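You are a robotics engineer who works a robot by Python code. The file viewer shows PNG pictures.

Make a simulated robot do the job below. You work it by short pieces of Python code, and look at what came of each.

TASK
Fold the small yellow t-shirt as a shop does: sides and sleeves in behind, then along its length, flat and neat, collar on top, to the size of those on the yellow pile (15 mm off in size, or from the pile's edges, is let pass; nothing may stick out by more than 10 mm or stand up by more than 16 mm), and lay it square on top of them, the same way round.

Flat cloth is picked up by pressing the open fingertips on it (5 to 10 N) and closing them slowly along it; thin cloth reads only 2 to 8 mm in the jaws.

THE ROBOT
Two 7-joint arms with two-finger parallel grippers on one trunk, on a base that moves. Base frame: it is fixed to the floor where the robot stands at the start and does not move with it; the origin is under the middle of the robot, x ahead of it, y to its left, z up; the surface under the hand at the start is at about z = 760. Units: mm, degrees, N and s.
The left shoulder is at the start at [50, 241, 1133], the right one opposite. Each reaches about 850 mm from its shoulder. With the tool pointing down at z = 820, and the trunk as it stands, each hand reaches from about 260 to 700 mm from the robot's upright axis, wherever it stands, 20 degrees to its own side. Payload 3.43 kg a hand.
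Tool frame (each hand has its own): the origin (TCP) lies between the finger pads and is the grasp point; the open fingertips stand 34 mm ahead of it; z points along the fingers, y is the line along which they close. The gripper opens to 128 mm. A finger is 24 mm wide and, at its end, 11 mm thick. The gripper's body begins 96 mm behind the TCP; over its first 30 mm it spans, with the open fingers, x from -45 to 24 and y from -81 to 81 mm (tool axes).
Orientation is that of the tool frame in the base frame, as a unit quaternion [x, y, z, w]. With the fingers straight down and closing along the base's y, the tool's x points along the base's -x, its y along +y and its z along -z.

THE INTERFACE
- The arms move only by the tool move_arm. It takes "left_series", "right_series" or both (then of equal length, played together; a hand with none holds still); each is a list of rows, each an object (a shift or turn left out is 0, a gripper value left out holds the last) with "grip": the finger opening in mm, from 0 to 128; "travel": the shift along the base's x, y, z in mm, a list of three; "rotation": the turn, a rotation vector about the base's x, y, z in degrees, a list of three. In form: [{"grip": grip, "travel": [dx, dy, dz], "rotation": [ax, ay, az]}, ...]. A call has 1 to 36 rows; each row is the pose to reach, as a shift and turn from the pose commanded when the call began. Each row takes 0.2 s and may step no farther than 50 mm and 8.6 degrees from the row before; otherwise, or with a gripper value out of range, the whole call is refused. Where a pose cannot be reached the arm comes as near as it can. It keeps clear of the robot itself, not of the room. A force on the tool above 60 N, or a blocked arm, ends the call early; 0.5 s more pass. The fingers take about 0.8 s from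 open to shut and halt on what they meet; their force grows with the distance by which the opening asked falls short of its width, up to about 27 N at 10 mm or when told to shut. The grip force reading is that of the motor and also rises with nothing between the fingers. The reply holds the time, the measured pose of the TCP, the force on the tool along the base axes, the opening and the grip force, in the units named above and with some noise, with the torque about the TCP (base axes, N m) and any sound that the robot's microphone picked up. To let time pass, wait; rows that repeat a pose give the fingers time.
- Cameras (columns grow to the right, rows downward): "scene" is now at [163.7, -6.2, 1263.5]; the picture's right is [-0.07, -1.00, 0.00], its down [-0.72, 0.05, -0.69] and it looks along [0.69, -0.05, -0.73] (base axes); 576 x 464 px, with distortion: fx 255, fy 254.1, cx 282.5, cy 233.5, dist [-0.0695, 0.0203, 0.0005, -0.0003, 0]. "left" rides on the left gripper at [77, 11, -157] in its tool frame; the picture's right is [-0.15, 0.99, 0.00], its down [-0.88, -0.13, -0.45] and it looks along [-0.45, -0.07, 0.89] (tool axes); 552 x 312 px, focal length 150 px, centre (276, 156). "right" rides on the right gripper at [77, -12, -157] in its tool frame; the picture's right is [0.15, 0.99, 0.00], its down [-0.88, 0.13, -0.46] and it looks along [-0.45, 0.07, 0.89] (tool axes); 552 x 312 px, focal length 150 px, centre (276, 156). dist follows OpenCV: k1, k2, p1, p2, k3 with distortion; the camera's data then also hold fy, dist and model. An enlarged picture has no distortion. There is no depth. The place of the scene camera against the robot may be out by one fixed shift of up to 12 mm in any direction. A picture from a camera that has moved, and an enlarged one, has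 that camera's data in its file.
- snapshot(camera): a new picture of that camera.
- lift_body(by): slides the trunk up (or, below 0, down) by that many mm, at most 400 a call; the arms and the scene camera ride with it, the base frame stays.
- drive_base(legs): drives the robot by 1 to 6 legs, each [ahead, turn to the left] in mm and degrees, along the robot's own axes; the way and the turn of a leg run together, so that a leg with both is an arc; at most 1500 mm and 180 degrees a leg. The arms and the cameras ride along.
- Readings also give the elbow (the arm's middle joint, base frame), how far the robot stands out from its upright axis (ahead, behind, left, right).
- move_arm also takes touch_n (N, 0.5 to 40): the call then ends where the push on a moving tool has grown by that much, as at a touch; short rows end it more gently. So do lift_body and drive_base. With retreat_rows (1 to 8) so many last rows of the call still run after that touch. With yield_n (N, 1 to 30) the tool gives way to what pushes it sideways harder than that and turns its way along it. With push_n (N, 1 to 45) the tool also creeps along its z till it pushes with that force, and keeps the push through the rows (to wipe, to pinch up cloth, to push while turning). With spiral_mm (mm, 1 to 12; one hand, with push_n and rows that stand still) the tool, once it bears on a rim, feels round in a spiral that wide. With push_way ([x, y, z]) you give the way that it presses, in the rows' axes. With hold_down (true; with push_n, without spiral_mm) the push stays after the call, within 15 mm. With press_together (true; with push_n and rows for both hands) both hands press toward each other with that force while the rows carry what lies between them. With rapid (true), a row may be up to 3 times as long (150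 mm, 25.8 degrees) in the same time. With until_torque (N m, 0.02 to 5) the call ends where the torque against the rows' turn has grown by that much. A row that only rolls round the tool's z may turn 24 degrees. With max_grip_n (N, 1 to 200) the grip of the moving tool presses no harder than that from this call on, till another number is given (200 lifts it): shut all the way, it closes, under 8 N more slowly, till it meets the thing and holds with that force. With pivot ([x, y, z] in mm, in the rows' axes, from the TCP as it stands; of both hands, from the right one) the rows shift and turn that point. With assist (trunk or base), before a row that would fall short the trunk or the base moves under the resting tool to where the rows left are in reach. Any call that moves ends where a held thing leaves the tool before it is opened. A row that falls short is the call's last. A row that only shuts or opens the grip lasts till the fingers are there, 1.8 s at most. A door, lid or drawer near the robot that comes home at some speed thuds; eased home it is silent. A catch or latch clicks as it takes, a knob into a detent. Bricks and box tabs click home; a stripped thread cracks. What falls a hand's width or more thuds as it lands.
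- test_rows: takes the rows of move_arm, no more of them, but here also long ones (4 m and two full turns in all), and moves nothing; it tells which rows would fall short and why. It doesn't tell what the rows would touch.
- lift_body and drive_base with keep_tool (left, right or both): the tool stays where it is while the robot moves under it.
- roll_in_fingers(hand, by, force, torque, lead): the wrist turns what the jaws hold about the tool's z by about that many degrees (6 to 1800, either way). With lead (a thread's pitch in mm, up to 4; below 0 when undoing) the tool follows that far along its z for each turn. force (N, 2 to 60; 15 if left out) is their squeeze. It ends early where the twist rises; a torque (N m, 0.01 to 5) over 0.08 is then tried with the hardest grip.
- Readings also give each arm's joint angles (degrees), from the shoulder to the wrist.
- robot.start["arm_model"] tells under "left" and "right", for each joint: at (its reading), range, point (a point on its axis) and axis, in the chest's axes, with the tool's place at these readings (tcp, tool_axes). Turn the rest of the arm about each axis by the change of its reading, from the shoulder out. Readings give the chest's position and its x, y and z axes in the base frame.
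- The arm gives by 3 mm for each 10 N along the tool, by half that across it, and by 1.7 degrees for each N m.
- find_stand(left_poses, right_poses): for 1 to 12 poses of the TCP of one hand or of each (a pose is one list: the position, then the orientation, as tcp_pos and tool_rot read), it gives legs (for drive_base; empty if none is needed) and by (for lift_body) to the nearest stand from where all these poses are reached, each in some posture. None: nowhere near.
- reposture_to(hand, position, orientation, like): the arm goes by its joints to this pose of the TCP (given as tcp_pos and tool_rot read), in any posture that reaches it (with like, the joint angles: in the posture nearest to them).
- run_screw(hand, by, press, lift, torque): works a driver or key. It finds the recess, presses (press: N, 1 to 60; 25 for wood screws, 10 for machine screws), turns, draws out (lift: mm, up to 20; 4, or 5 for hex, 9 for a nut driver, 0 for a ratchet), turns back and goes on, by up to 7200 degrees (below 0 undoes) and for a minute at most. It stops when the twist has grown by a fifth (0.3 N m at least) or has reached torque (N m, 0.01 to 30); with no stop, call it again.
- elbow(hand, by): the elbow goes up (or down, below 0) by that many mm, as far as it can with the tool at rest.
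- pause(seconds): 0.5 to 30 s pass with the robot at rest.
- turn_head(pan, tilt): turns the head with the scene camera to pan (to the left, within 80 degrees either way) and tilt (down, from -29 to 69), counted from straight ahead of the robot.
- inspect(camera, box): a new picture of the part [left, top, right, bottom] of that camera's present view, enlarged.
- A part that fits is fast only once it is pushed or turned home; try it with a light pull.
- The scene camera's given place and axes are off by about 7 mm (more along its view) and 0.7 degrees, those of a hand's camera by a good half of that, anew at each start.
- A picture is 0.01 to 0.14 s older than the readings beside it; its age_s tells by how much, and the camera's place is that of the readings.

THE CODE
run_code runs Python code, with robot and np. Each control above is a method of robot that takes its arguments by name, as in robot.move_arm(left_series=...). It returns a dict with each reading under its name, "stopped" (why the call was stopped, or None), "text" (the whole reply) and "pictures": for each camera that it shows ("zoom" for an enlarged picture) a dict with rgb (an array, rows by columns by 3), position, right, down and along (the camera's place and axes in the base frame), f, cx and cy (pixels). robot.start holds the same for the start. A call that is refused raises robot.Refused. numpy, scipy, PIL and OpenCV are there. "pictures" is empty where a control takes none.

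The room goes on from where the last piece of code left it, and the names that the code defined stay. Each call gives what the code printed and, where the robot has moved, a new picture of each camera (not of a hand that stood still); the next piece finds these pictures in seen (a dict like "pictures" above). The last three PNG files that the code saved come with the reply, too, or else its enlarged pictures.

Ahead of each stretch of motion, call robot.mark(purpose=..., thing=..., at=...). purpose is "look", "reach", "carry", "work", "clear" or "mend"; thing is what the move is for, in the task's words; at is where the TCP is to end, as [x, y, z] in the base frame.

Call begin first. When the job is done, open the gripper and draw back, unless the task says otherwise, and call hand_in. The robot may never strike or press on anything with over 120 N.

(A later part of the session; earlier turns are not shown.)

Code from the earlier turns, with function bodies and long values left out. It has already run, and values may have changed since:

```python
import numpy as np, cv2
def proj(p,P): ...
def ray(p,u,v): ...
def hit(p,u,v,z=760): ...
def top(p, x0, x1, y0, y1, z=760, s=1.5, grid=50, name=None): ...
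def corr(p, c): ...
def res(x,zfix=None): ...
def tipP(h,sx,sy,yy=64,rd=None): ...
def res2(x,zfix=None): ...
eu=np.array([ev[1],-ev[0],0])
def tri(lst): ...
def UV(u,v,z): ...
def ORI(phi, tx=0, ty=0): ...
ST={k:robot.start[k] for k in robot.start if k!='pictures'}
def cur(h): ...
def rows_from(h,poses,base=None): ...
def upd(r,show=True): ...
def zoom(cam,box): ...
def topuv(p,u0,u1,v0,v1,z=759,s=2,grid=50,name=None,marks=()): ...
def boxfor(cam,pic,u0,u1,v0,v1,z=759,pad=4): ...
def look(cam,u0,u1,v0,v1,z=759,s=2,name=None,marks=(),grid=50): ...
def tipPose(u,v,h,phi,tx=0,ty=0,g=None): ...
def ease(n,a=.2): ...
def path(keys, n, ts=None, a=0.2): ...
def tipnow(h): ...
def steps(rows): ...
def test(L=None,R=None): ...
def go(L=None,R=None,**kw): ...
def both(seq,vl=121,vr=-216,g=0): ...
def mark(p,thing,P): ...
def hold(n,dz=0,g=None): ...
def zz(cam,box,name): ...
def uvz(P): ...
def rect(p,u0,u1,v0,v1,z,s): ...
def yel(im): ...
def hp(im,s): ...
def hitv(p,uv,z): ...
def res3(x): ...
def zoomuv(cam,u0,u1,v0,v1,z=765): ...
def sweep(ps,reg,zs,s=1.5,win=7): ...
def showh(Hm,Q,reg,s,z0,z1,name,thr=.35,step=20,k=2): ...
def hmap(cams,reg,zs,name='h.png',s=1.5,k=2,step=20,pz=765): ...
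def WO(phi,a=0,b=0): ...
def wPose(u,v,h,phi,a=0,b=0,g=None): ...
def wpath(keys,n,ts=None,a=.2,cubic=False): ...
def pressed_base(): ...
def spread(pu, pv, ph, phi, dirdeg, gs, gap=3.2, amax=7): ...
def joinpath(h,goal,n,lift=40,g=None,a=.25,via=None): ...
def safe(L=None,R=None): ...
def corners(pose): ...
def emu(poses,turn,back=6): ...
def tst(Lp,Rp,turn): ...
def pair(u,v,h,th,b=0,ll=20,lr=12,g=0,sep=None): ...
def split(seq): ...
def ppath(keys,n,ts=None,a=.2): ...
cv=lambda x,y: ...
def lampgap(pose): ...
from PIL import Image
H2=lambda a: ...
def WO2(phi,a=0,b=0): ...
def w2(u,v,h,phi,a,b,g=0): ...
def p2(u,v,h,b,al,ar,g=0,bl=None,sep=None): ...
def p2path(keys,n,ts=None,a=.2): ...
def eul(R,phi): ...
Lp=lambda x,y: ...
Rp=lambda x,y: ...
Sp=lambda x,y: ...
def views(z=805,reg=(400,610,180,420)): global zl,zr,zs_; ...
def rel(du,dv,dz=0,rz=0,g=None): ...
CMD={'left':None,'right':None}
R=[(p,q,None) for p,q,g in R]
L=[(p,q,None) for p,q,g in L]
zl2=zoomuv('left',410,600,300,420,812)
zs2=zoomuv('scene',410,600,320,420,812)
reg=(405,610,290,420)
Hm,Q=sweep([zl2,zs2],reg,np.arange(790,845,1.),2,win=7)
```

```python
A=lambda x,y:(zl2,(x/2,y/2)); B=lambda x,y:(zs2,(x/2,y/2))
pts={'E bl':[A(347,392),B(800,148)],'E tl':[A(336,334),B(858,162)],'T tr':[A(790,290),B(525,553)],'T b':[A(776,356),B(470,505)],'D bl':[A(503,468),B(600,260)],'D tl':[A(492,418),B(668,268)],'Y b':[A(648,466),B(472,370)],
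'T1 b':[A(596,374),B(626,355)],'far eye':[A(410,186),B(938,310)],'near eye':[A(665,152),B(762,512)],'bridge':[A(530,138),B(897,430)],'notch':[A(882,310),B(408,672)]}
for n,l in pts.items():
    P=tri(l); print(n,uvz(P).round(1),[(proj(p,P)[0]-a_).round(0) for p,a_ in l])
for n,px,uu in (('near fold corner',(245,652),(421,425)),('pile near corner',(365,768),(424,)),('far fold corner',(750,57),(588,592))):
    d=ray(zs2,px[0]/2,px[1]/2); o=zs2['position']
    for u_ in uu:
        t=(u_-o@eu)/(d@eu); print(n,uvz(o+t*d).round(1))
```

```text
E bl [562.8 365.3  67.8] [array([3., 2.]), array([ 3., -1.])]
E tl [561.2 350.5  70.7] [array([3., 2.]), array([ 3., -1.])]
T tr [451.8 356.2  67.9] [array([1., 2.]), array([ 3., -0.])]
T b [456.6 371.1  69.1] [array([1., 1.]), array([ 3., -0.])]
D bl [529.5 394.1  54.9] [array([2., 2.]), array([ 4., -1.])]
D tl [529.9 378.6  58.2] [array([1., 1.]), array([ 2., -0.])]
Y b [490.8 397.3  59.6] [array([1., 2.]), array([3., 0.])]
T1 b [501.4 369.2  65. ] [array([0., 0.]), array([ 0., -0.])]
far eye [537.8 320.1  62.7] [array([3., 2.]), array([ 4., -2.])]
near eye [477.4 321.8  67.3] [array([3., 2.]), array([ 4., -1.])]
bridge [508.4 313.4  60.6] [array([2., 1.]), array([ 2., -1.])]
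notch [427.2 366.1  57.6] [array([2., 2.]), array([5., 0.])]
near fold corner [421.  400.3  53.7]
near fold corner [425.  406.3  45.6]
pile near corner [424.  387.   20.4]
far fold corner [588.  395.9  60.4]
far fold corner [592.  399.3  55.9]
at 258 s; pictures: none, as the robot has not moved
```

```python
CMD['left']=None
L=wpath([(504.6,377.9,96.7,90,0,-7,118),(507,366,82,90,0,-3,90),(508,361,68,90,0,-1,84),(508,361,53,90,0,-1,84)],7,a=.25)
L=[(p,q,84) for p,q,g in L]
if safe(L,None):
    mark('work','smooth the folded yellow t-shirt',L[-1][0])
    r=go(L,None)
    S=[0,0,0,0,.15,.4,.7,.92,1]
    r=upd(robot.move_arm(left_series=[rel(-5*s,-4*s) for s in S],push_n=10)); CMD['left']=None
    print(tipnow('left').round(1),ST['left_contact_force'],r['stopped'])
    zl=zz('left',[130,0,420,200],'a.png'); zr=zoomuv('right',400,610,180,400,805); zs_=zoomuv('scene',400,610,180,420,800)
    a=topuv(zl,380,630,170,450,z=813,s=2,grid=20); b=topuv(zr,380,630,170,450,z=813,s=2,grid=20)
    Image.fromarray(np.hstack([a,b])).save('t.png')
    Image.fromarray(zs_['rgb']).resize((1152,928),Image.LANCZOS).save('sz.png')
```

```text
[(9.9, 1.8)] ok
t 259.5 stopped: None
left uvz [507.7 361.6 848.1] F [ 1.  -0.7  3.3] open 83.6 ff 0.6 q [96.6, 18.1, -111.3, 65.3, -74.9, 74.8, -72.3]
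right uvz [502.5 113.9 895.3] F [-2.6 -0.2  0.5] open 84.7 ff 0.1 q [80.5, 40.7, -80.0, 110.2, -97.0, 78.1, 5.4]
["left joints allow a turn about the tool's z of: [100.0, -250.0]"]
tips [507.9 360.9  54.1] [502.5 124.4 102.9]
t 261.4 stopped: None
left uvz [505.  359.1 844.7] F [2.6 1.9 9. ] open 83.2 ff 0.2 q [96.5, 18.6, -111.5, 66.9, -75.6, 74.0, -71.1]
right uvz [502.4 113.9 895.3] F [-2.6 -0.2  0.2] open 84.7 ff 0.0 q [80.5, 40.7, -80.0, 110.2, -97.0, 78.1, 5.4]
[505.4 358.6  50.7] [2.2, 2.4, 9.0] None
at 262 s; pictures: scene, left, a.png, t.png, sz.png
```

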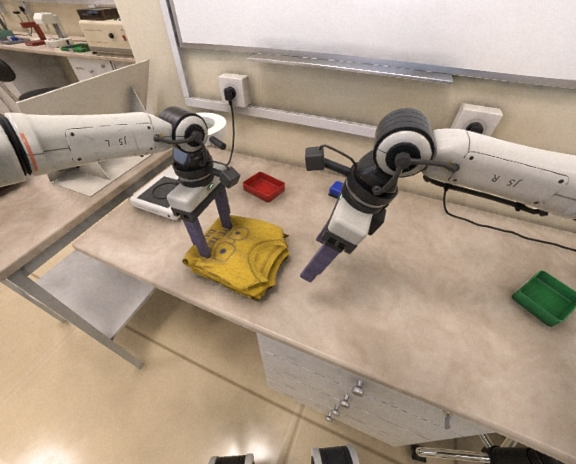

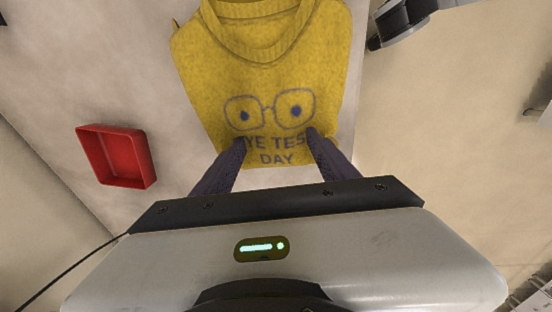

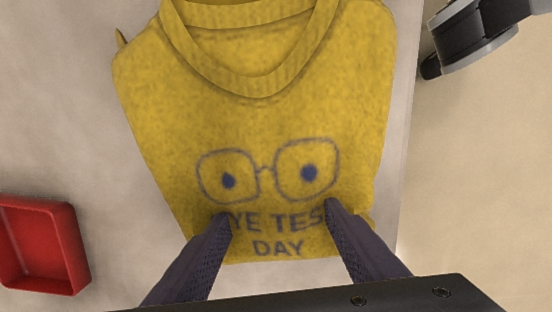

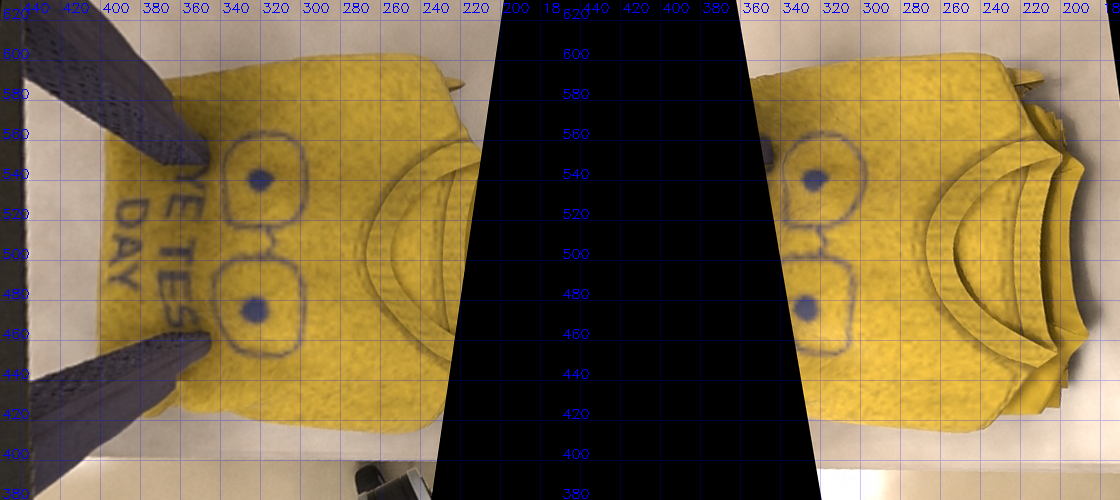

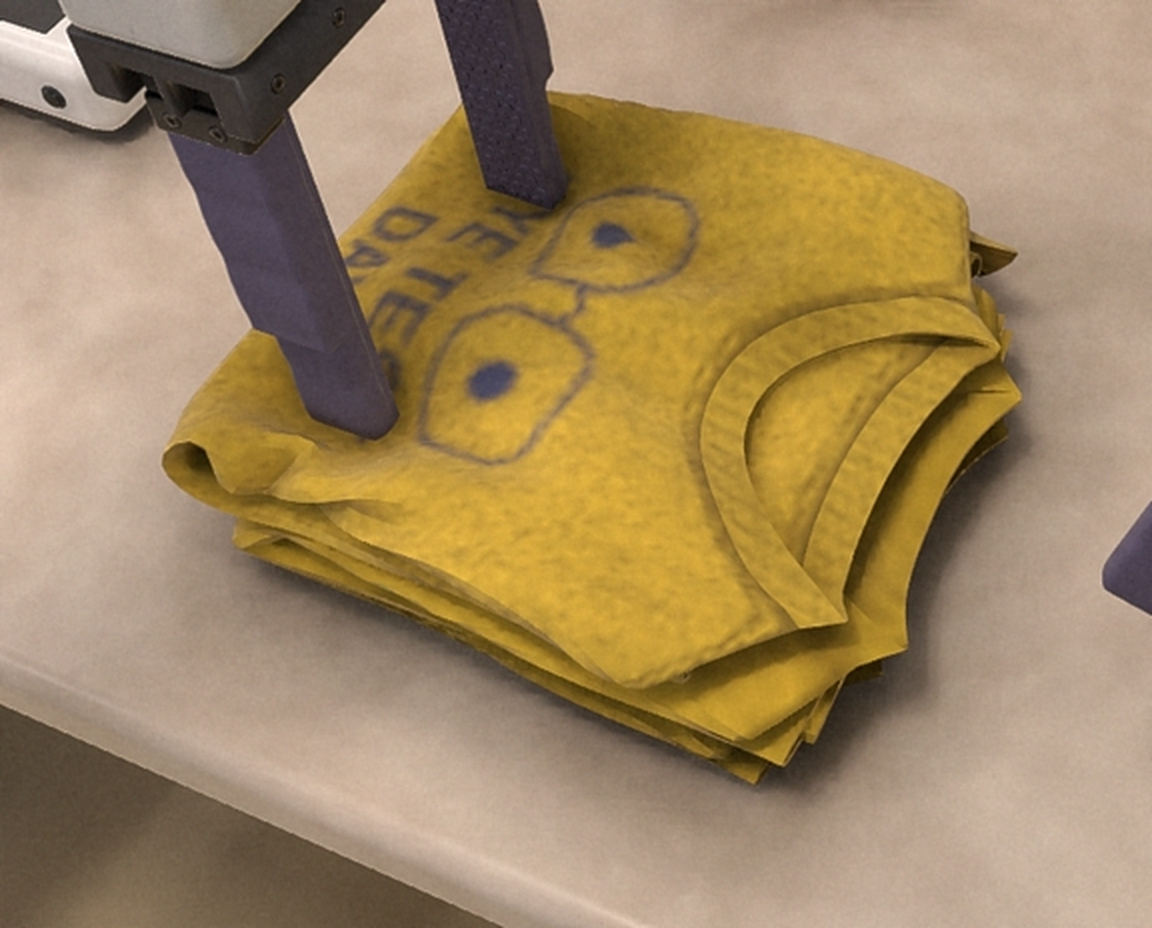

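```python
CMD={'left':None,'right':None}
L=wpath([(505.4,358.6,50.7,90,0,-1,84),(504,361,80,90,1,-2,84),(470,395,125,90,6,-6,84),(415,425,140,90,12,-10,84),(412,427,140,90,12,-10,84)],26,ts=[0,4,9,16,26],a=.12)
R=wpath([(502.5,124.4,102.9,-90,0,18,85),(550,150,110,-65,4,12,76),(615,228,100,-20,12,3,66),(630,281,74,-1,15,0,64),(628,285,44,0,15,0,64)],26,ts=[0,7,15.5,22,26],a=.15)
L=[(p,q,None) for p,q,g in L]; R=[(p,q,64) for p,q,g in R]
print([lampgap(p) for p in R[12:]])
if safe(L,R):
    mark('reach','far edge of the folded yellow t-shirt',R[-1][0])
    r=go(L,R)
    def v3(z=813):
        global zl,zr,zs_
        zl=zoomuv('left',400,610,180,420,805); zr=zoomuv('right',400,610,180,420,805); zs_=zoomuv('scene',400,620,180,420,800)
        a=topuv(zl,380,640,170,450,z=z,s=2,grid=20); b=topuv(zr,380,640,170,450,z=z,s=2,grid=20)
        Image.fromarray(np.hstack([a,b])).save('t.png'); Image.fromarray(zs_['rgb']).resize((1152,928),Image.LANCZOS).save('sz.png')
        print([uvz(p['position']).round(0) for p in (zl,zr,zs_)])
    v3()
```

```text
[112.0, 98.0, 88.0, 80.0, 63.0, 44.0, 27.0, 16.0, 11.0, 12.0, 16.0, 15.0, 14.0, 14.0]
[(18.7, 1.7), (16.1, 7.4)] ok
t 267.0 stopped: None
left uvz [403.3 431.4 927.8] F [ 1.7 -0.5  1.7] open 83.6 ff 0.1 q [106.1, 52.4, -107.1, 95.5, -73.4, 71.5, -78.3]
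right uvz [619.4 285.  836.3] F [-1.2 -1.   0.6] open 63.6 ff 0.0 q [84.3, -14.8, -94.6, 25.4, -103.5, 78.4, -110.8]
["left joints allow a turn about the tool's z of: [90.0, -260.0]", "right joints allow a turn about the tool's z of: [280.0, -60.0]"]
tips [409.9 425.4 135. ] [628.  284.9  43.4]
[array([356., 385., 331.]), array([501., 277., 213.]), array([201.,  69., 497.])]
at 267 s; pictures: scene, right, left, t.png, sz.png
```

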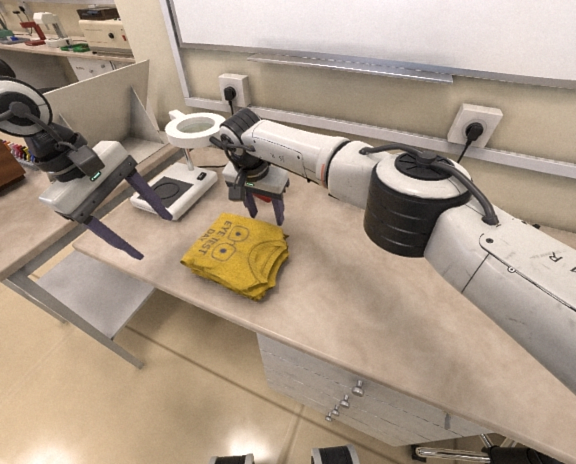

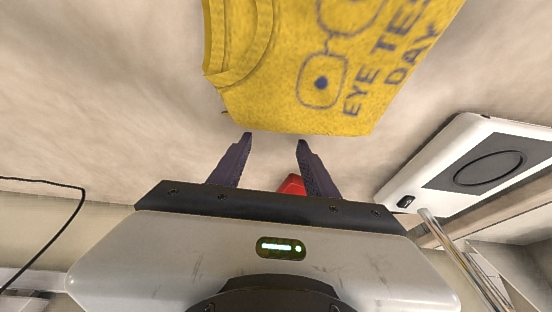

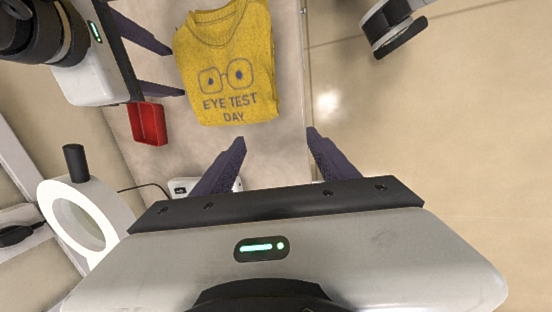

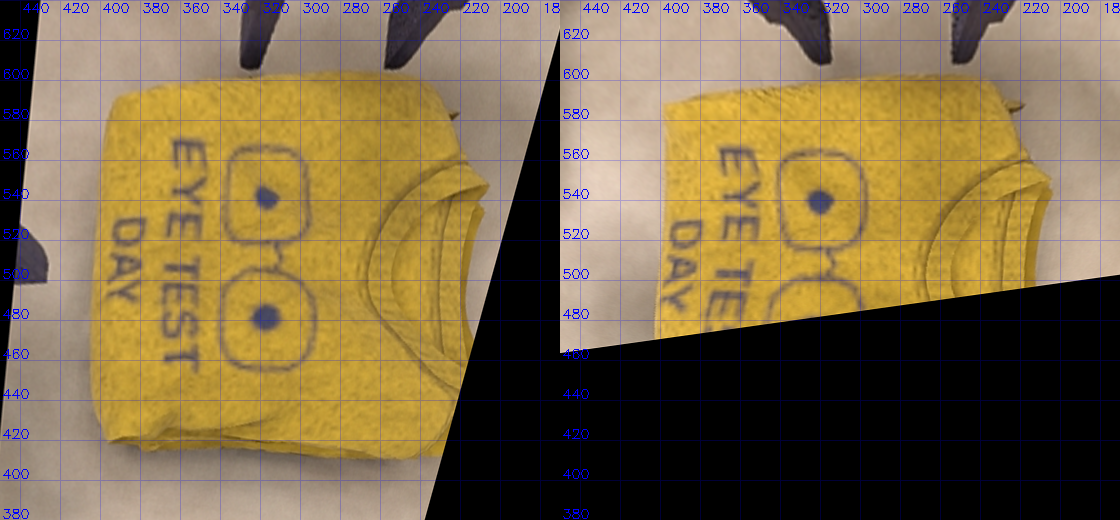

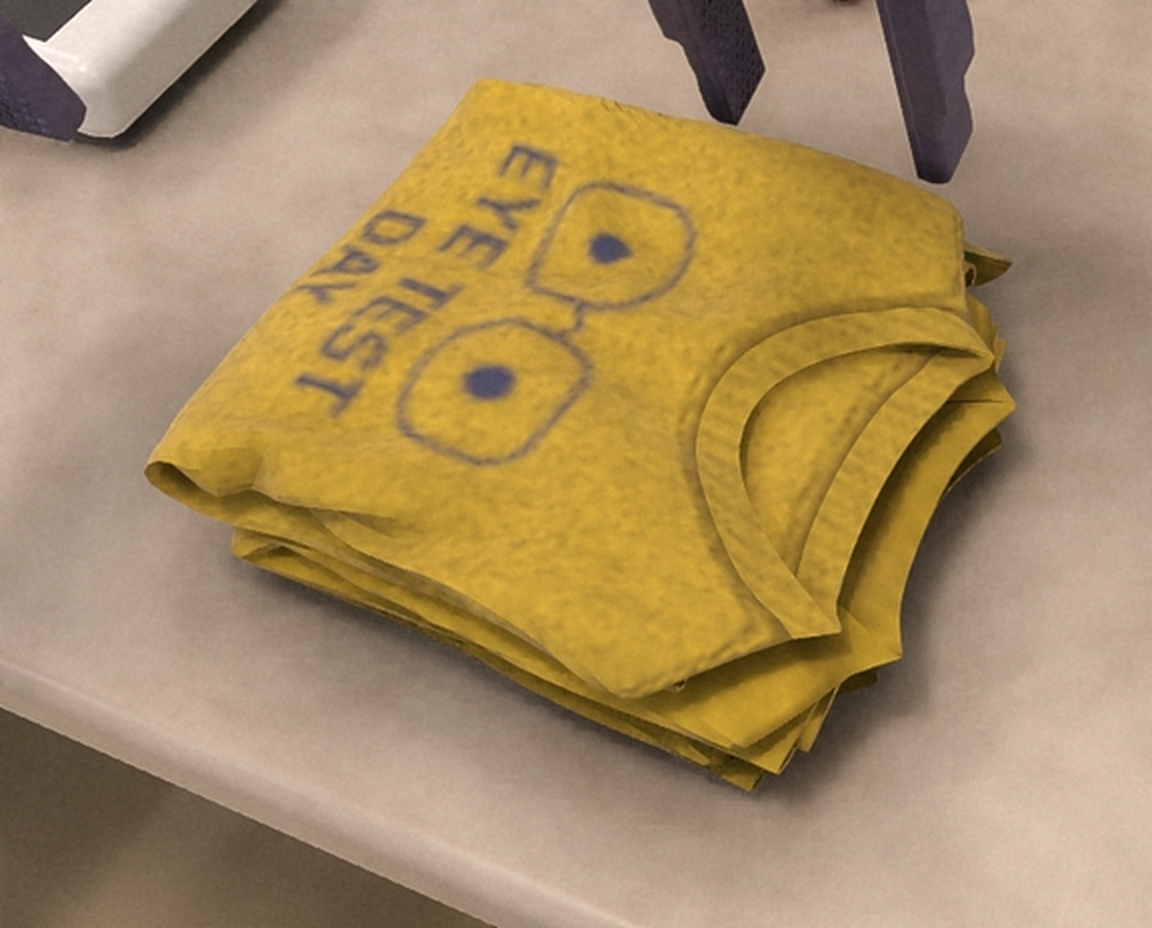

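```python
zl0,zr0,zs0=zl,zr,zs_
R=wpath([(628,285,44,0,15,0,64),(607,285,44,0,15,0,64)],7,a=.3); R=[(p,q,None) for p,q,g in R]
if safe(None,R):
    mark('work','square the folded yellow t-shirt on the pile',R[-1][0])
    r=go(None,R); v3()
```

```text
[(4.3, 0.0)] ok
t 268.8 stopped: None
left uvz [403.3 431.4 927.8] F [ 1.8 -0.6  1.7] open 83.6 ff 0.1 q [106.1, 52.4, -107.1, 95.5, -73.4, 71.5, -78.3]
right uvz [598.3 285.2 836.6] F [-1.  -2.1 -2.6] open 63.6 ff 0.1 q [84.8, -11.1, -95.3, 36.5, -104.1, 79.9, -103.5]
["right joints allow a turn about the tool's z of: [280.0, -70.0]"]
tips [409.9 425.4 135. ] [607.  285.1  43.7]
[array([356., 385., 331.]), array([480., 277., 213.]), array([201.,  69., 497.])]
at 269 s; pictures: scene, right, t.png, sz.png
```

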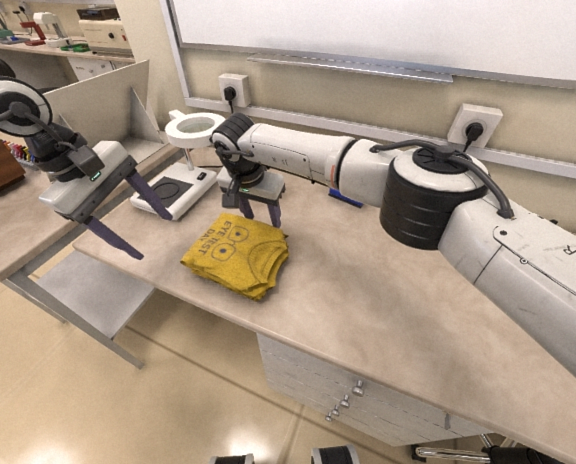

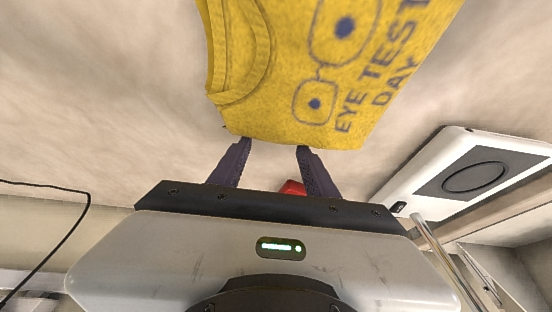

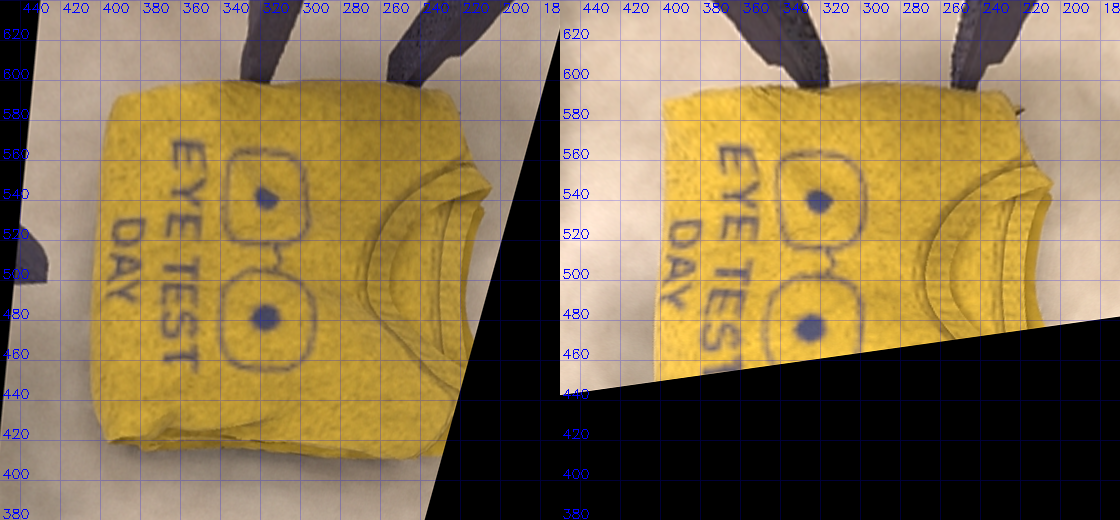

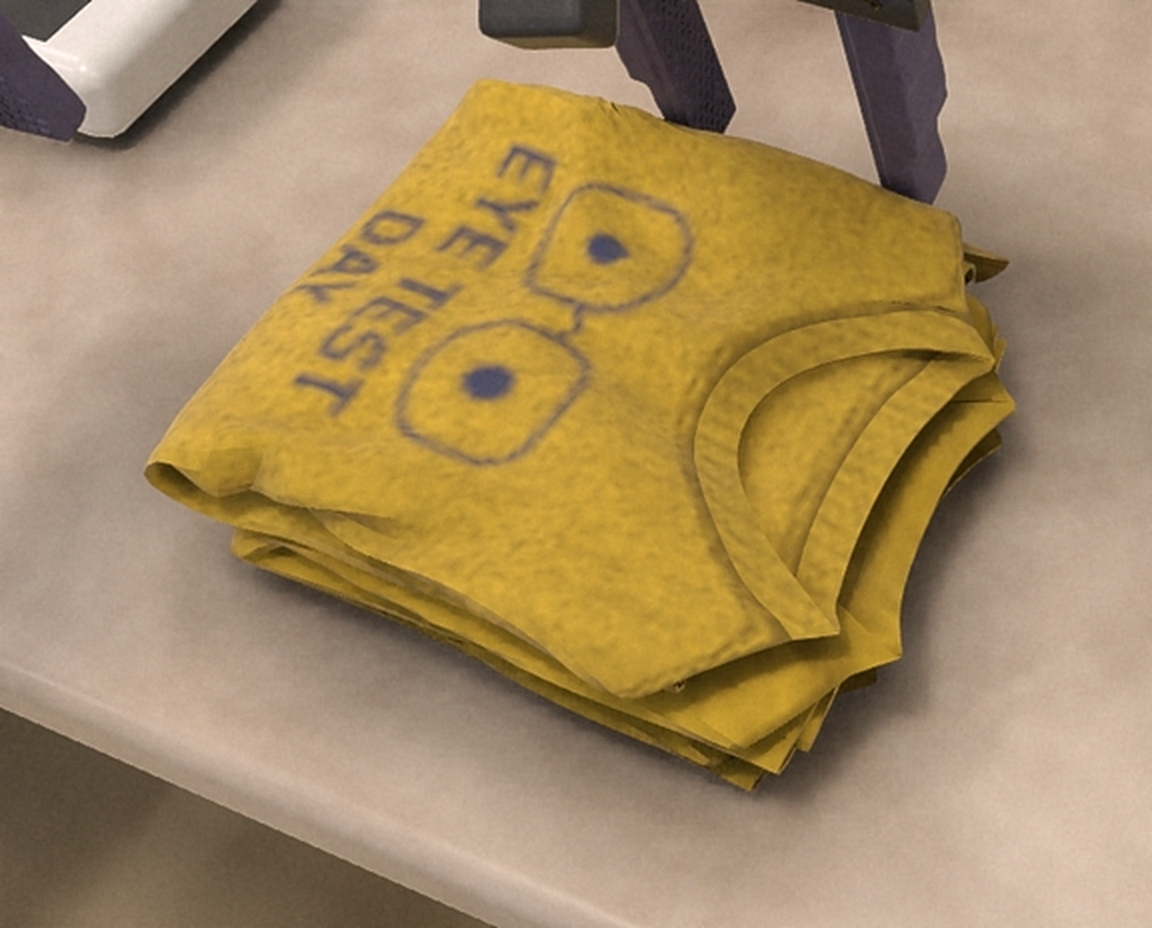

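```python
a=zoomuv('scene',560,615,195,255,800); b=zoomuv('right',555,615,190,260,800); c=zoomuv('left',555,615,190,260,800)
Image.fromarray(a['rgb']).resize((1152,928),Image.LANCZOS).save('a.png')
Image.fromarray(np.vstack([b['rgb'],c['rgb']])).resize((1104,1248),Image.LANCZOS).save('b.png')
sp=(a,b,c)
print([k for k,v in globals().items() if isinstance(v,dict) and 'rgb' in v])
```

```text
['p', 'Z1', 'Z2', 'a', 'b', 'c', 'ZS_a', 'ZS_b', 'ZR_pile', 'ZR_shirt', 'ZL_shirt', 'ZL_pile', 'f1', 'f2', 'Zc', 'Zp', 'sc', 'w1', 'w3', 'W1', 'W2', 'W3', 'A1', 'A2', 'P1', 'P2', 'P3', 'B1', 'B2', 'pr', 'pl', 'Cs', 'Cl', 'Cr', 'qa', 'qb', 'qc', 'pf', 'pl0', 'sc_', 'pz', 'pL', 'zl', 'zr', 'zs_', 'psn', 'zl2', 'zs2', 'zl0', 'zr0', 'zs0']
at 269 s; pictures: a.png, b.png
```

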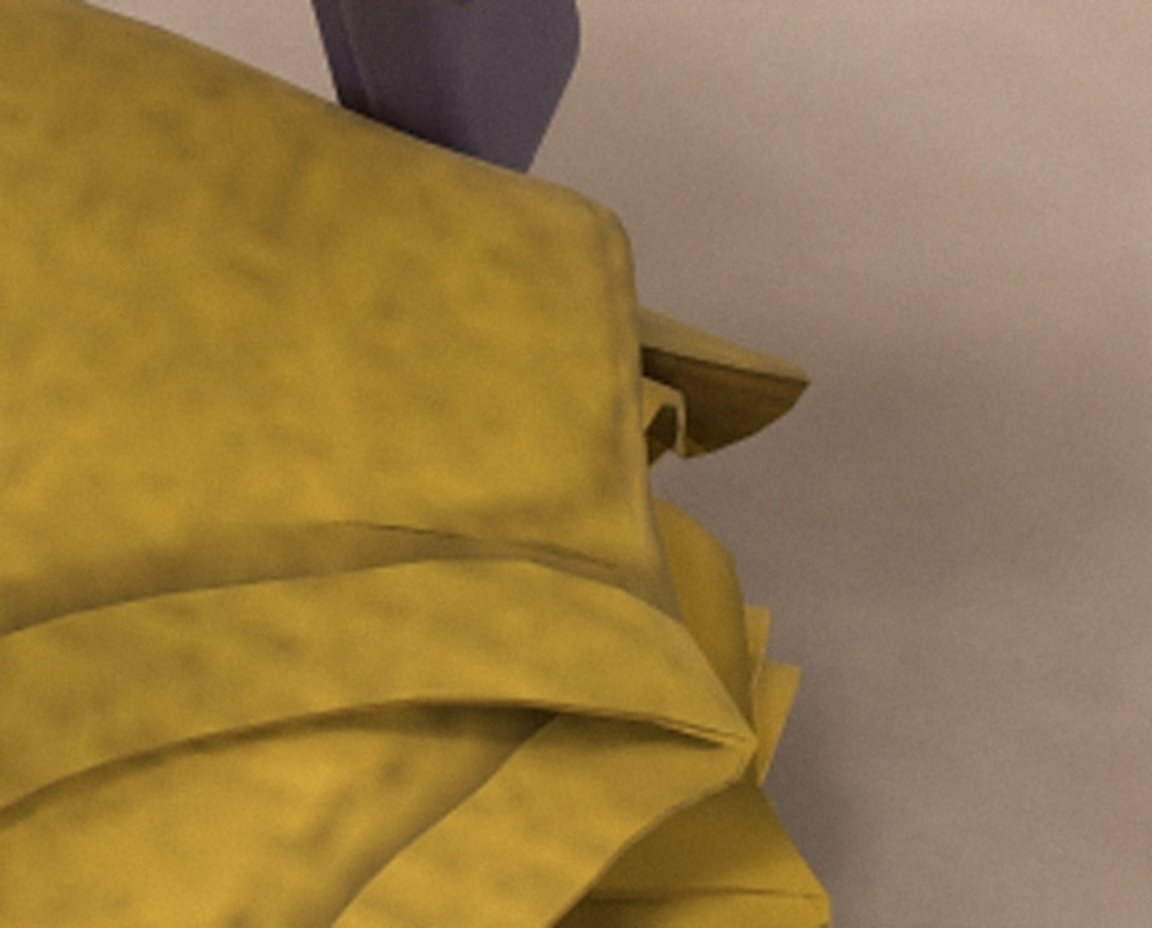

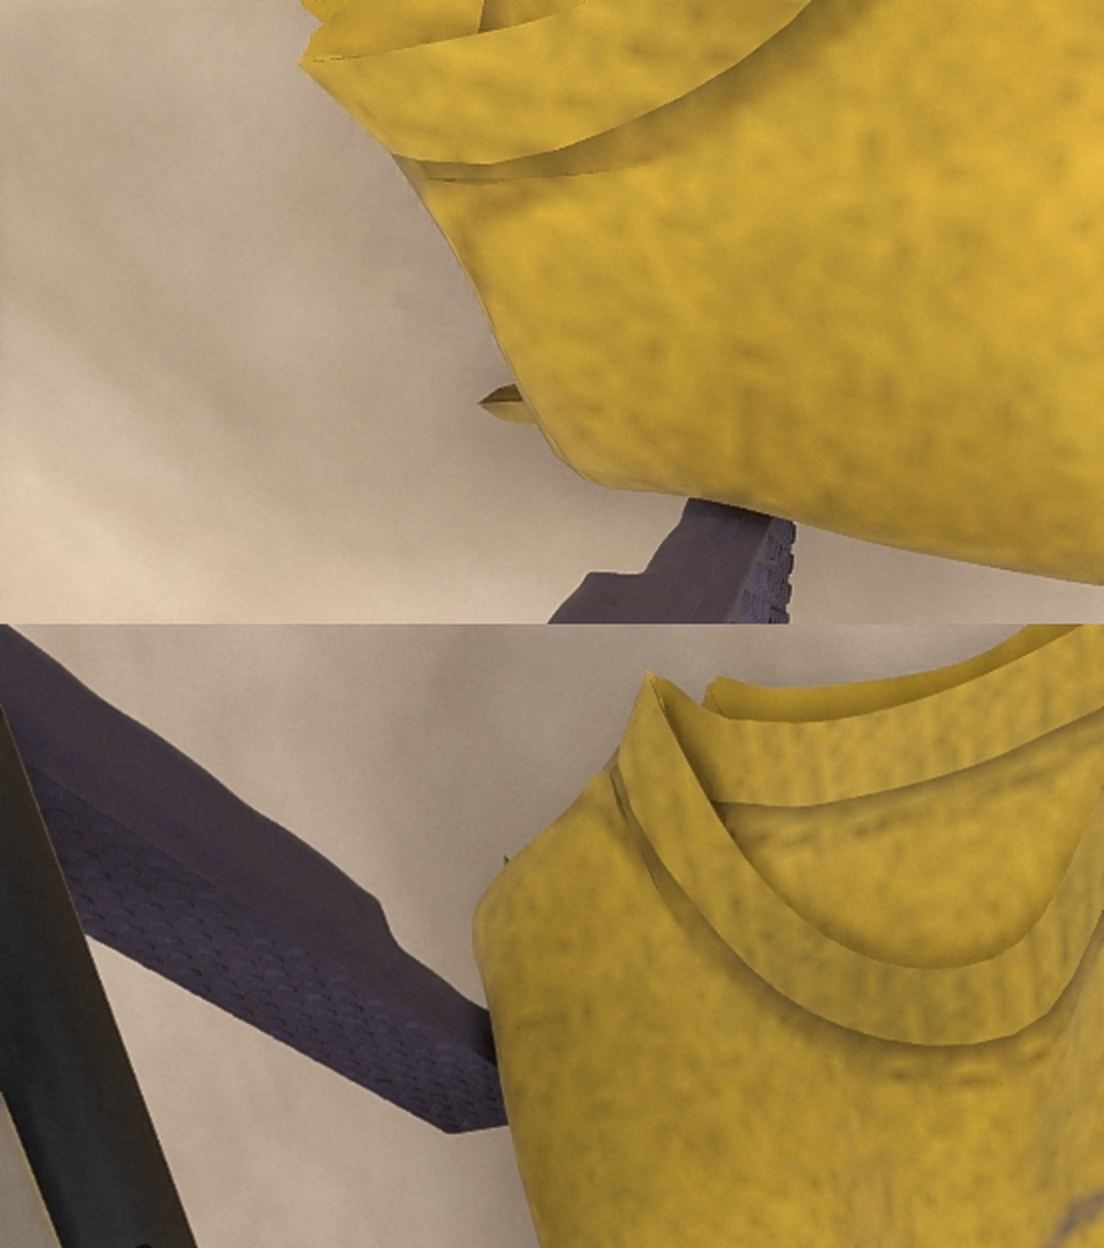

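```python
A=lambda x,y:(sp[0],(x/2,y/2)); B=lambda x,y:(sp[1],(x/2,y/2)); C=lambda x,y:(sp[2],(x/2,(y-624)/2))
pts={'spike':[A(809,381),B(479,403),C(506,856)],'neck tip':[A(756,743),B(300,64),C(648,671)],'shoulder':[A(615,215),B(585,478),C(480,905)],'rib end':[A(682,622),B(393,152),C(617,752)]}
for n,l in pts.items():
    P=tri(l); print(n,uvz(P).round(1),[(proj(p,P)[0]-a_).round(0) for p,a_ in l])
ims=[]
for nm in ('ZL_pile','ZR_pile','Zp'):
    q=globals()[nm]; print(nm,uvz(q['position']).round(0)); ims.append(topuv(q,390,620,170,420,z=790,s=2,grid=20))
Image.fromarray(np.hstack(ims)).save('t.png')
```

```text
spike [591.9 213.9  42.1] [array([ 2., -4.]), array([-0., -4.]), array([-0.,  1.])]
neck tip [549.3 201.3  48.2] [array([ 5., -6.]), array([-1., -7.]), array([0., 2.])]
shoulder [587.4 230.2  59.6] [array([-1., -2.]), array([-7., -9.]), array([-4.,  6.])]
rib end [556.9 210.9  50.4] [array([ 4., -6.]), array([ 1., -4.]), array([1., 1.])]
ZL_pile [356. 123. 428.]
ZR_pile [ 310. -203.  459.]
Zp [161. -30. 501.]
at 269 s; pictures: t.png
```

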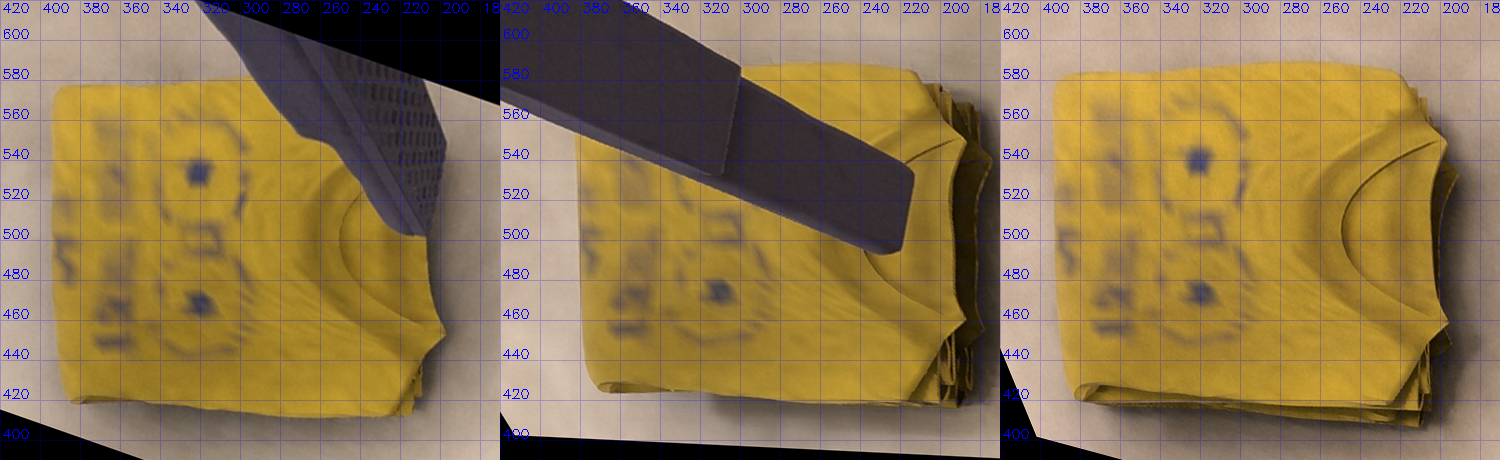

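```python
R=wpath([(607,285,44,0,15,0,64),(602,285,46,0,15,0,64),(596,285,46.5,0,15,0,64)],5,a=.3); R=[(p,q,None) for p,q,g in R]
if safe(None,R):
    mark('work','square the folded yellow t-shirt on the pile',R[-1][0])
    r=go(None,R,touch_n=8); v3()
    reg=(470,615,200,400)
    Hm,Q=sweep([zl,zr],reg,np.arange(795,850,1.),2,win=6); showh(Hm,Q,reg,2,795,850,'h.png',k=3,step=10,thr=.35)
```

```text
[(3.2, 0.0)] ok
t 270.0 stopped: None
left uvz [403.3 431.3 927.8] F [ 1.8 -0.7  1.8] open 83.6 ff 0.1 q [106.1, 52.4, -107.1, 95.5, -73.4, 71.5, -78.3]
right uvz [587.7 284.8 839.4] F [ 0.7 -2.  -1.8] open 63.6 ff 0.0 q [85.3, -9.7, -95.4, 41.1, -104.3, 80.8, -100.4]
["right joints allow a turn about the tool's z of: [280.0, -70.0]"]
tips [409.9 425.3 135. ] [596.5 284.7  46.5]
[array([356., 385., 331.]), array([469., 277., 216.]), array([201.,  69., 497.])]
at 270 s; pictures: scene, right, t.png, sz.png, h.png
```

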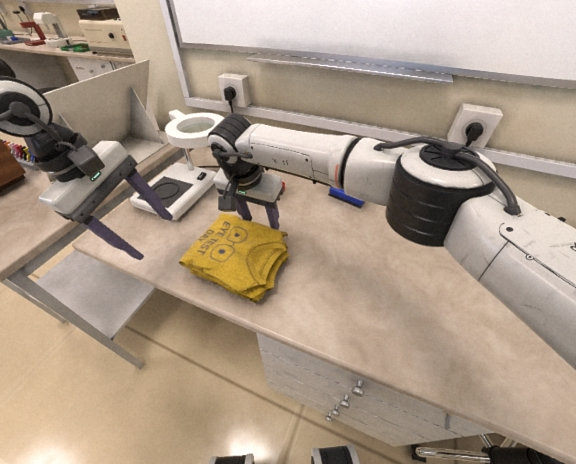

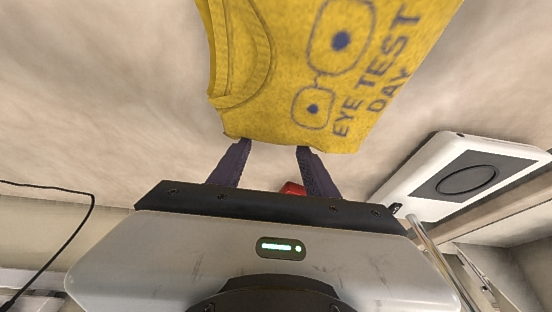

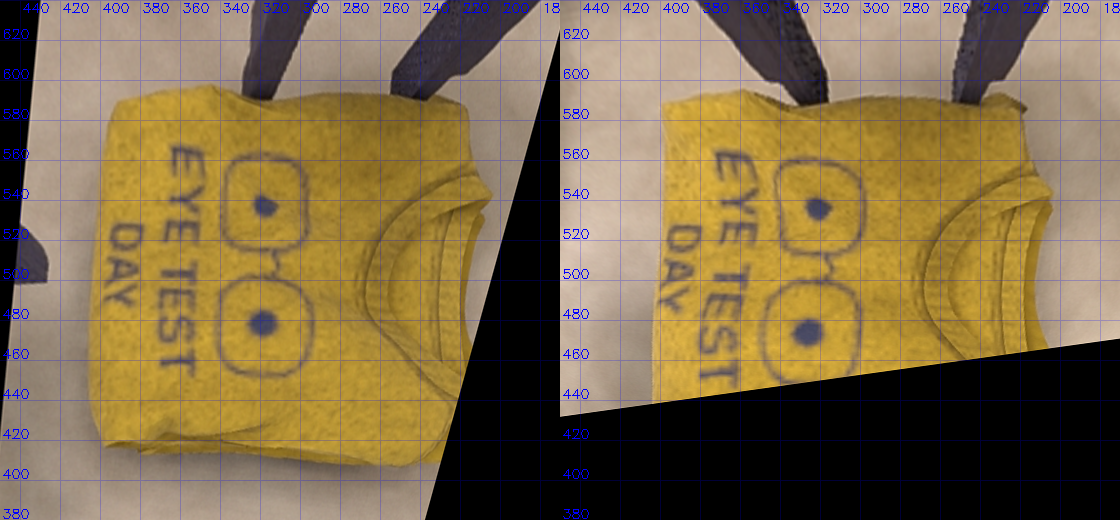

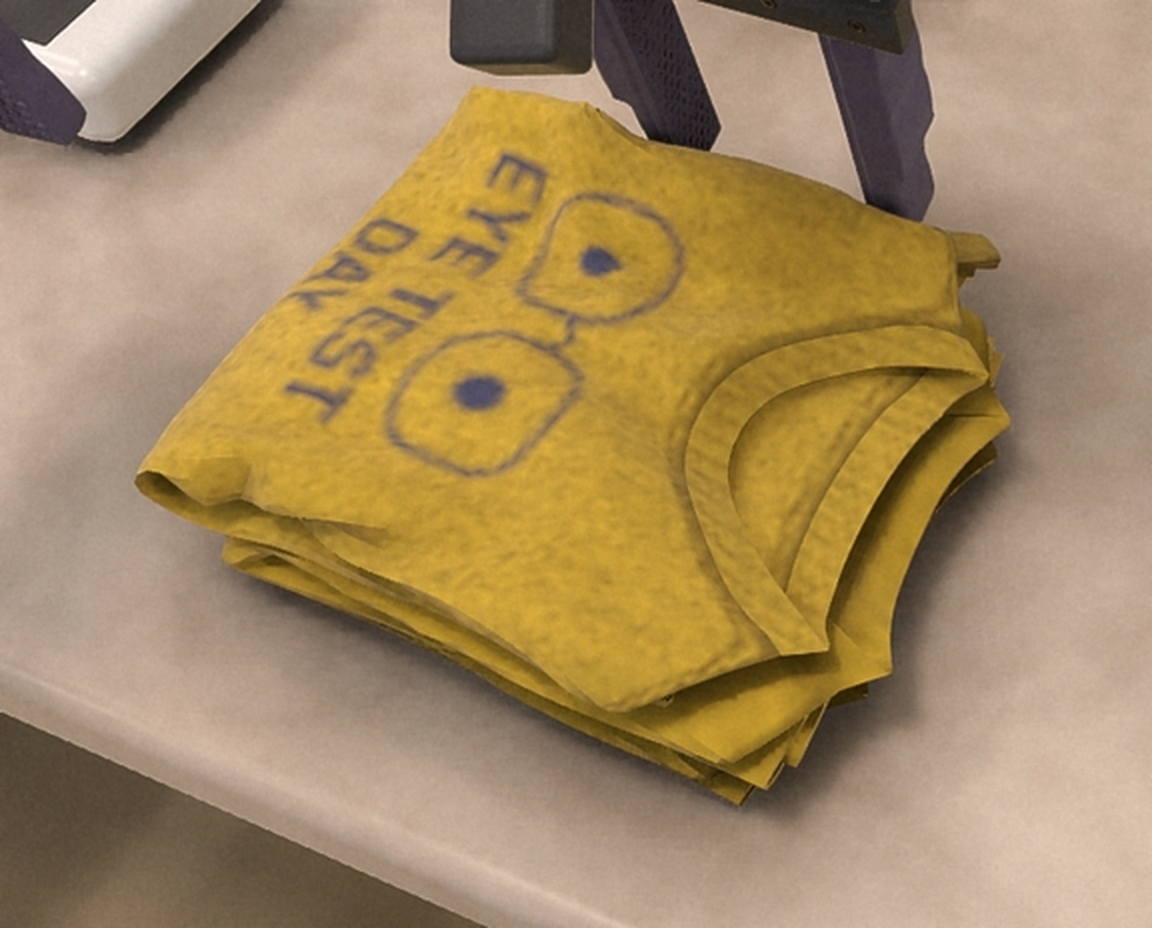

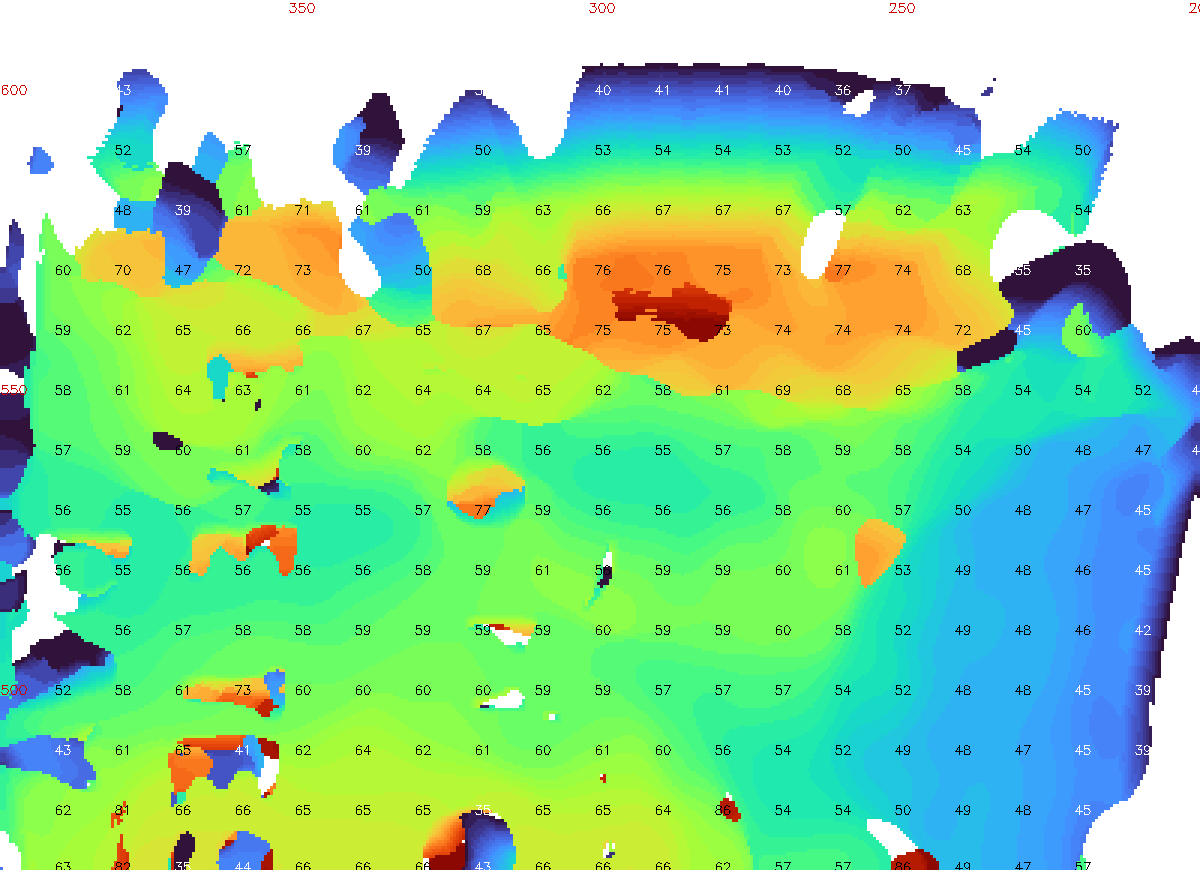

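```python
R=wpath([(596.5,285,46.5,0,15,0,64),(622,285,46.5,0,15,0,64)],6,a=.3); R=[(p,q,None) for p,q,g in R]
if safe(None,R):
    mark('work','square the folded yellow t-shirt on the pile',R[-1][0])
    r=go(None,R); v3()
    reg=(470,615,200,410)
    Hm,Q=sweep([zl,zr],reg,np.arange(795,850,1.),2,win=6); showh(Hm,Q,reg,2,795,850,'h.png',k=3,step=10,thr=.35)
```

```text
[(6.0, 0.0)] ok
t 271.7 stopped: None
left uvz [403.3 431.3 927.8] F [ 1.8 -0.7  1.7] open 83.6 ff 0.1 q [106.1, 52.4, -107.1, 95.5, -73.4, 71.5, -78.3]
right uvz [613.3 285.1 839.3] F [-1.5 -2.  -0.1] open 63.6 ff 0.1 q [84.8, -13.3, -94.9, 29.5, -103.4, 79.1, -108.4]
["right joints allow a turn about the tool's z of: [280.0, -60.0]"]
tips [409.9 425.3 135. ] [622.  284.9  46.4]
[array([356., 385., 331.]), array([495., 277., 216.]), array([201.,  69., 497.])]
at 272 s; pictures: scene, right, t.png, sz.png, h.png
```

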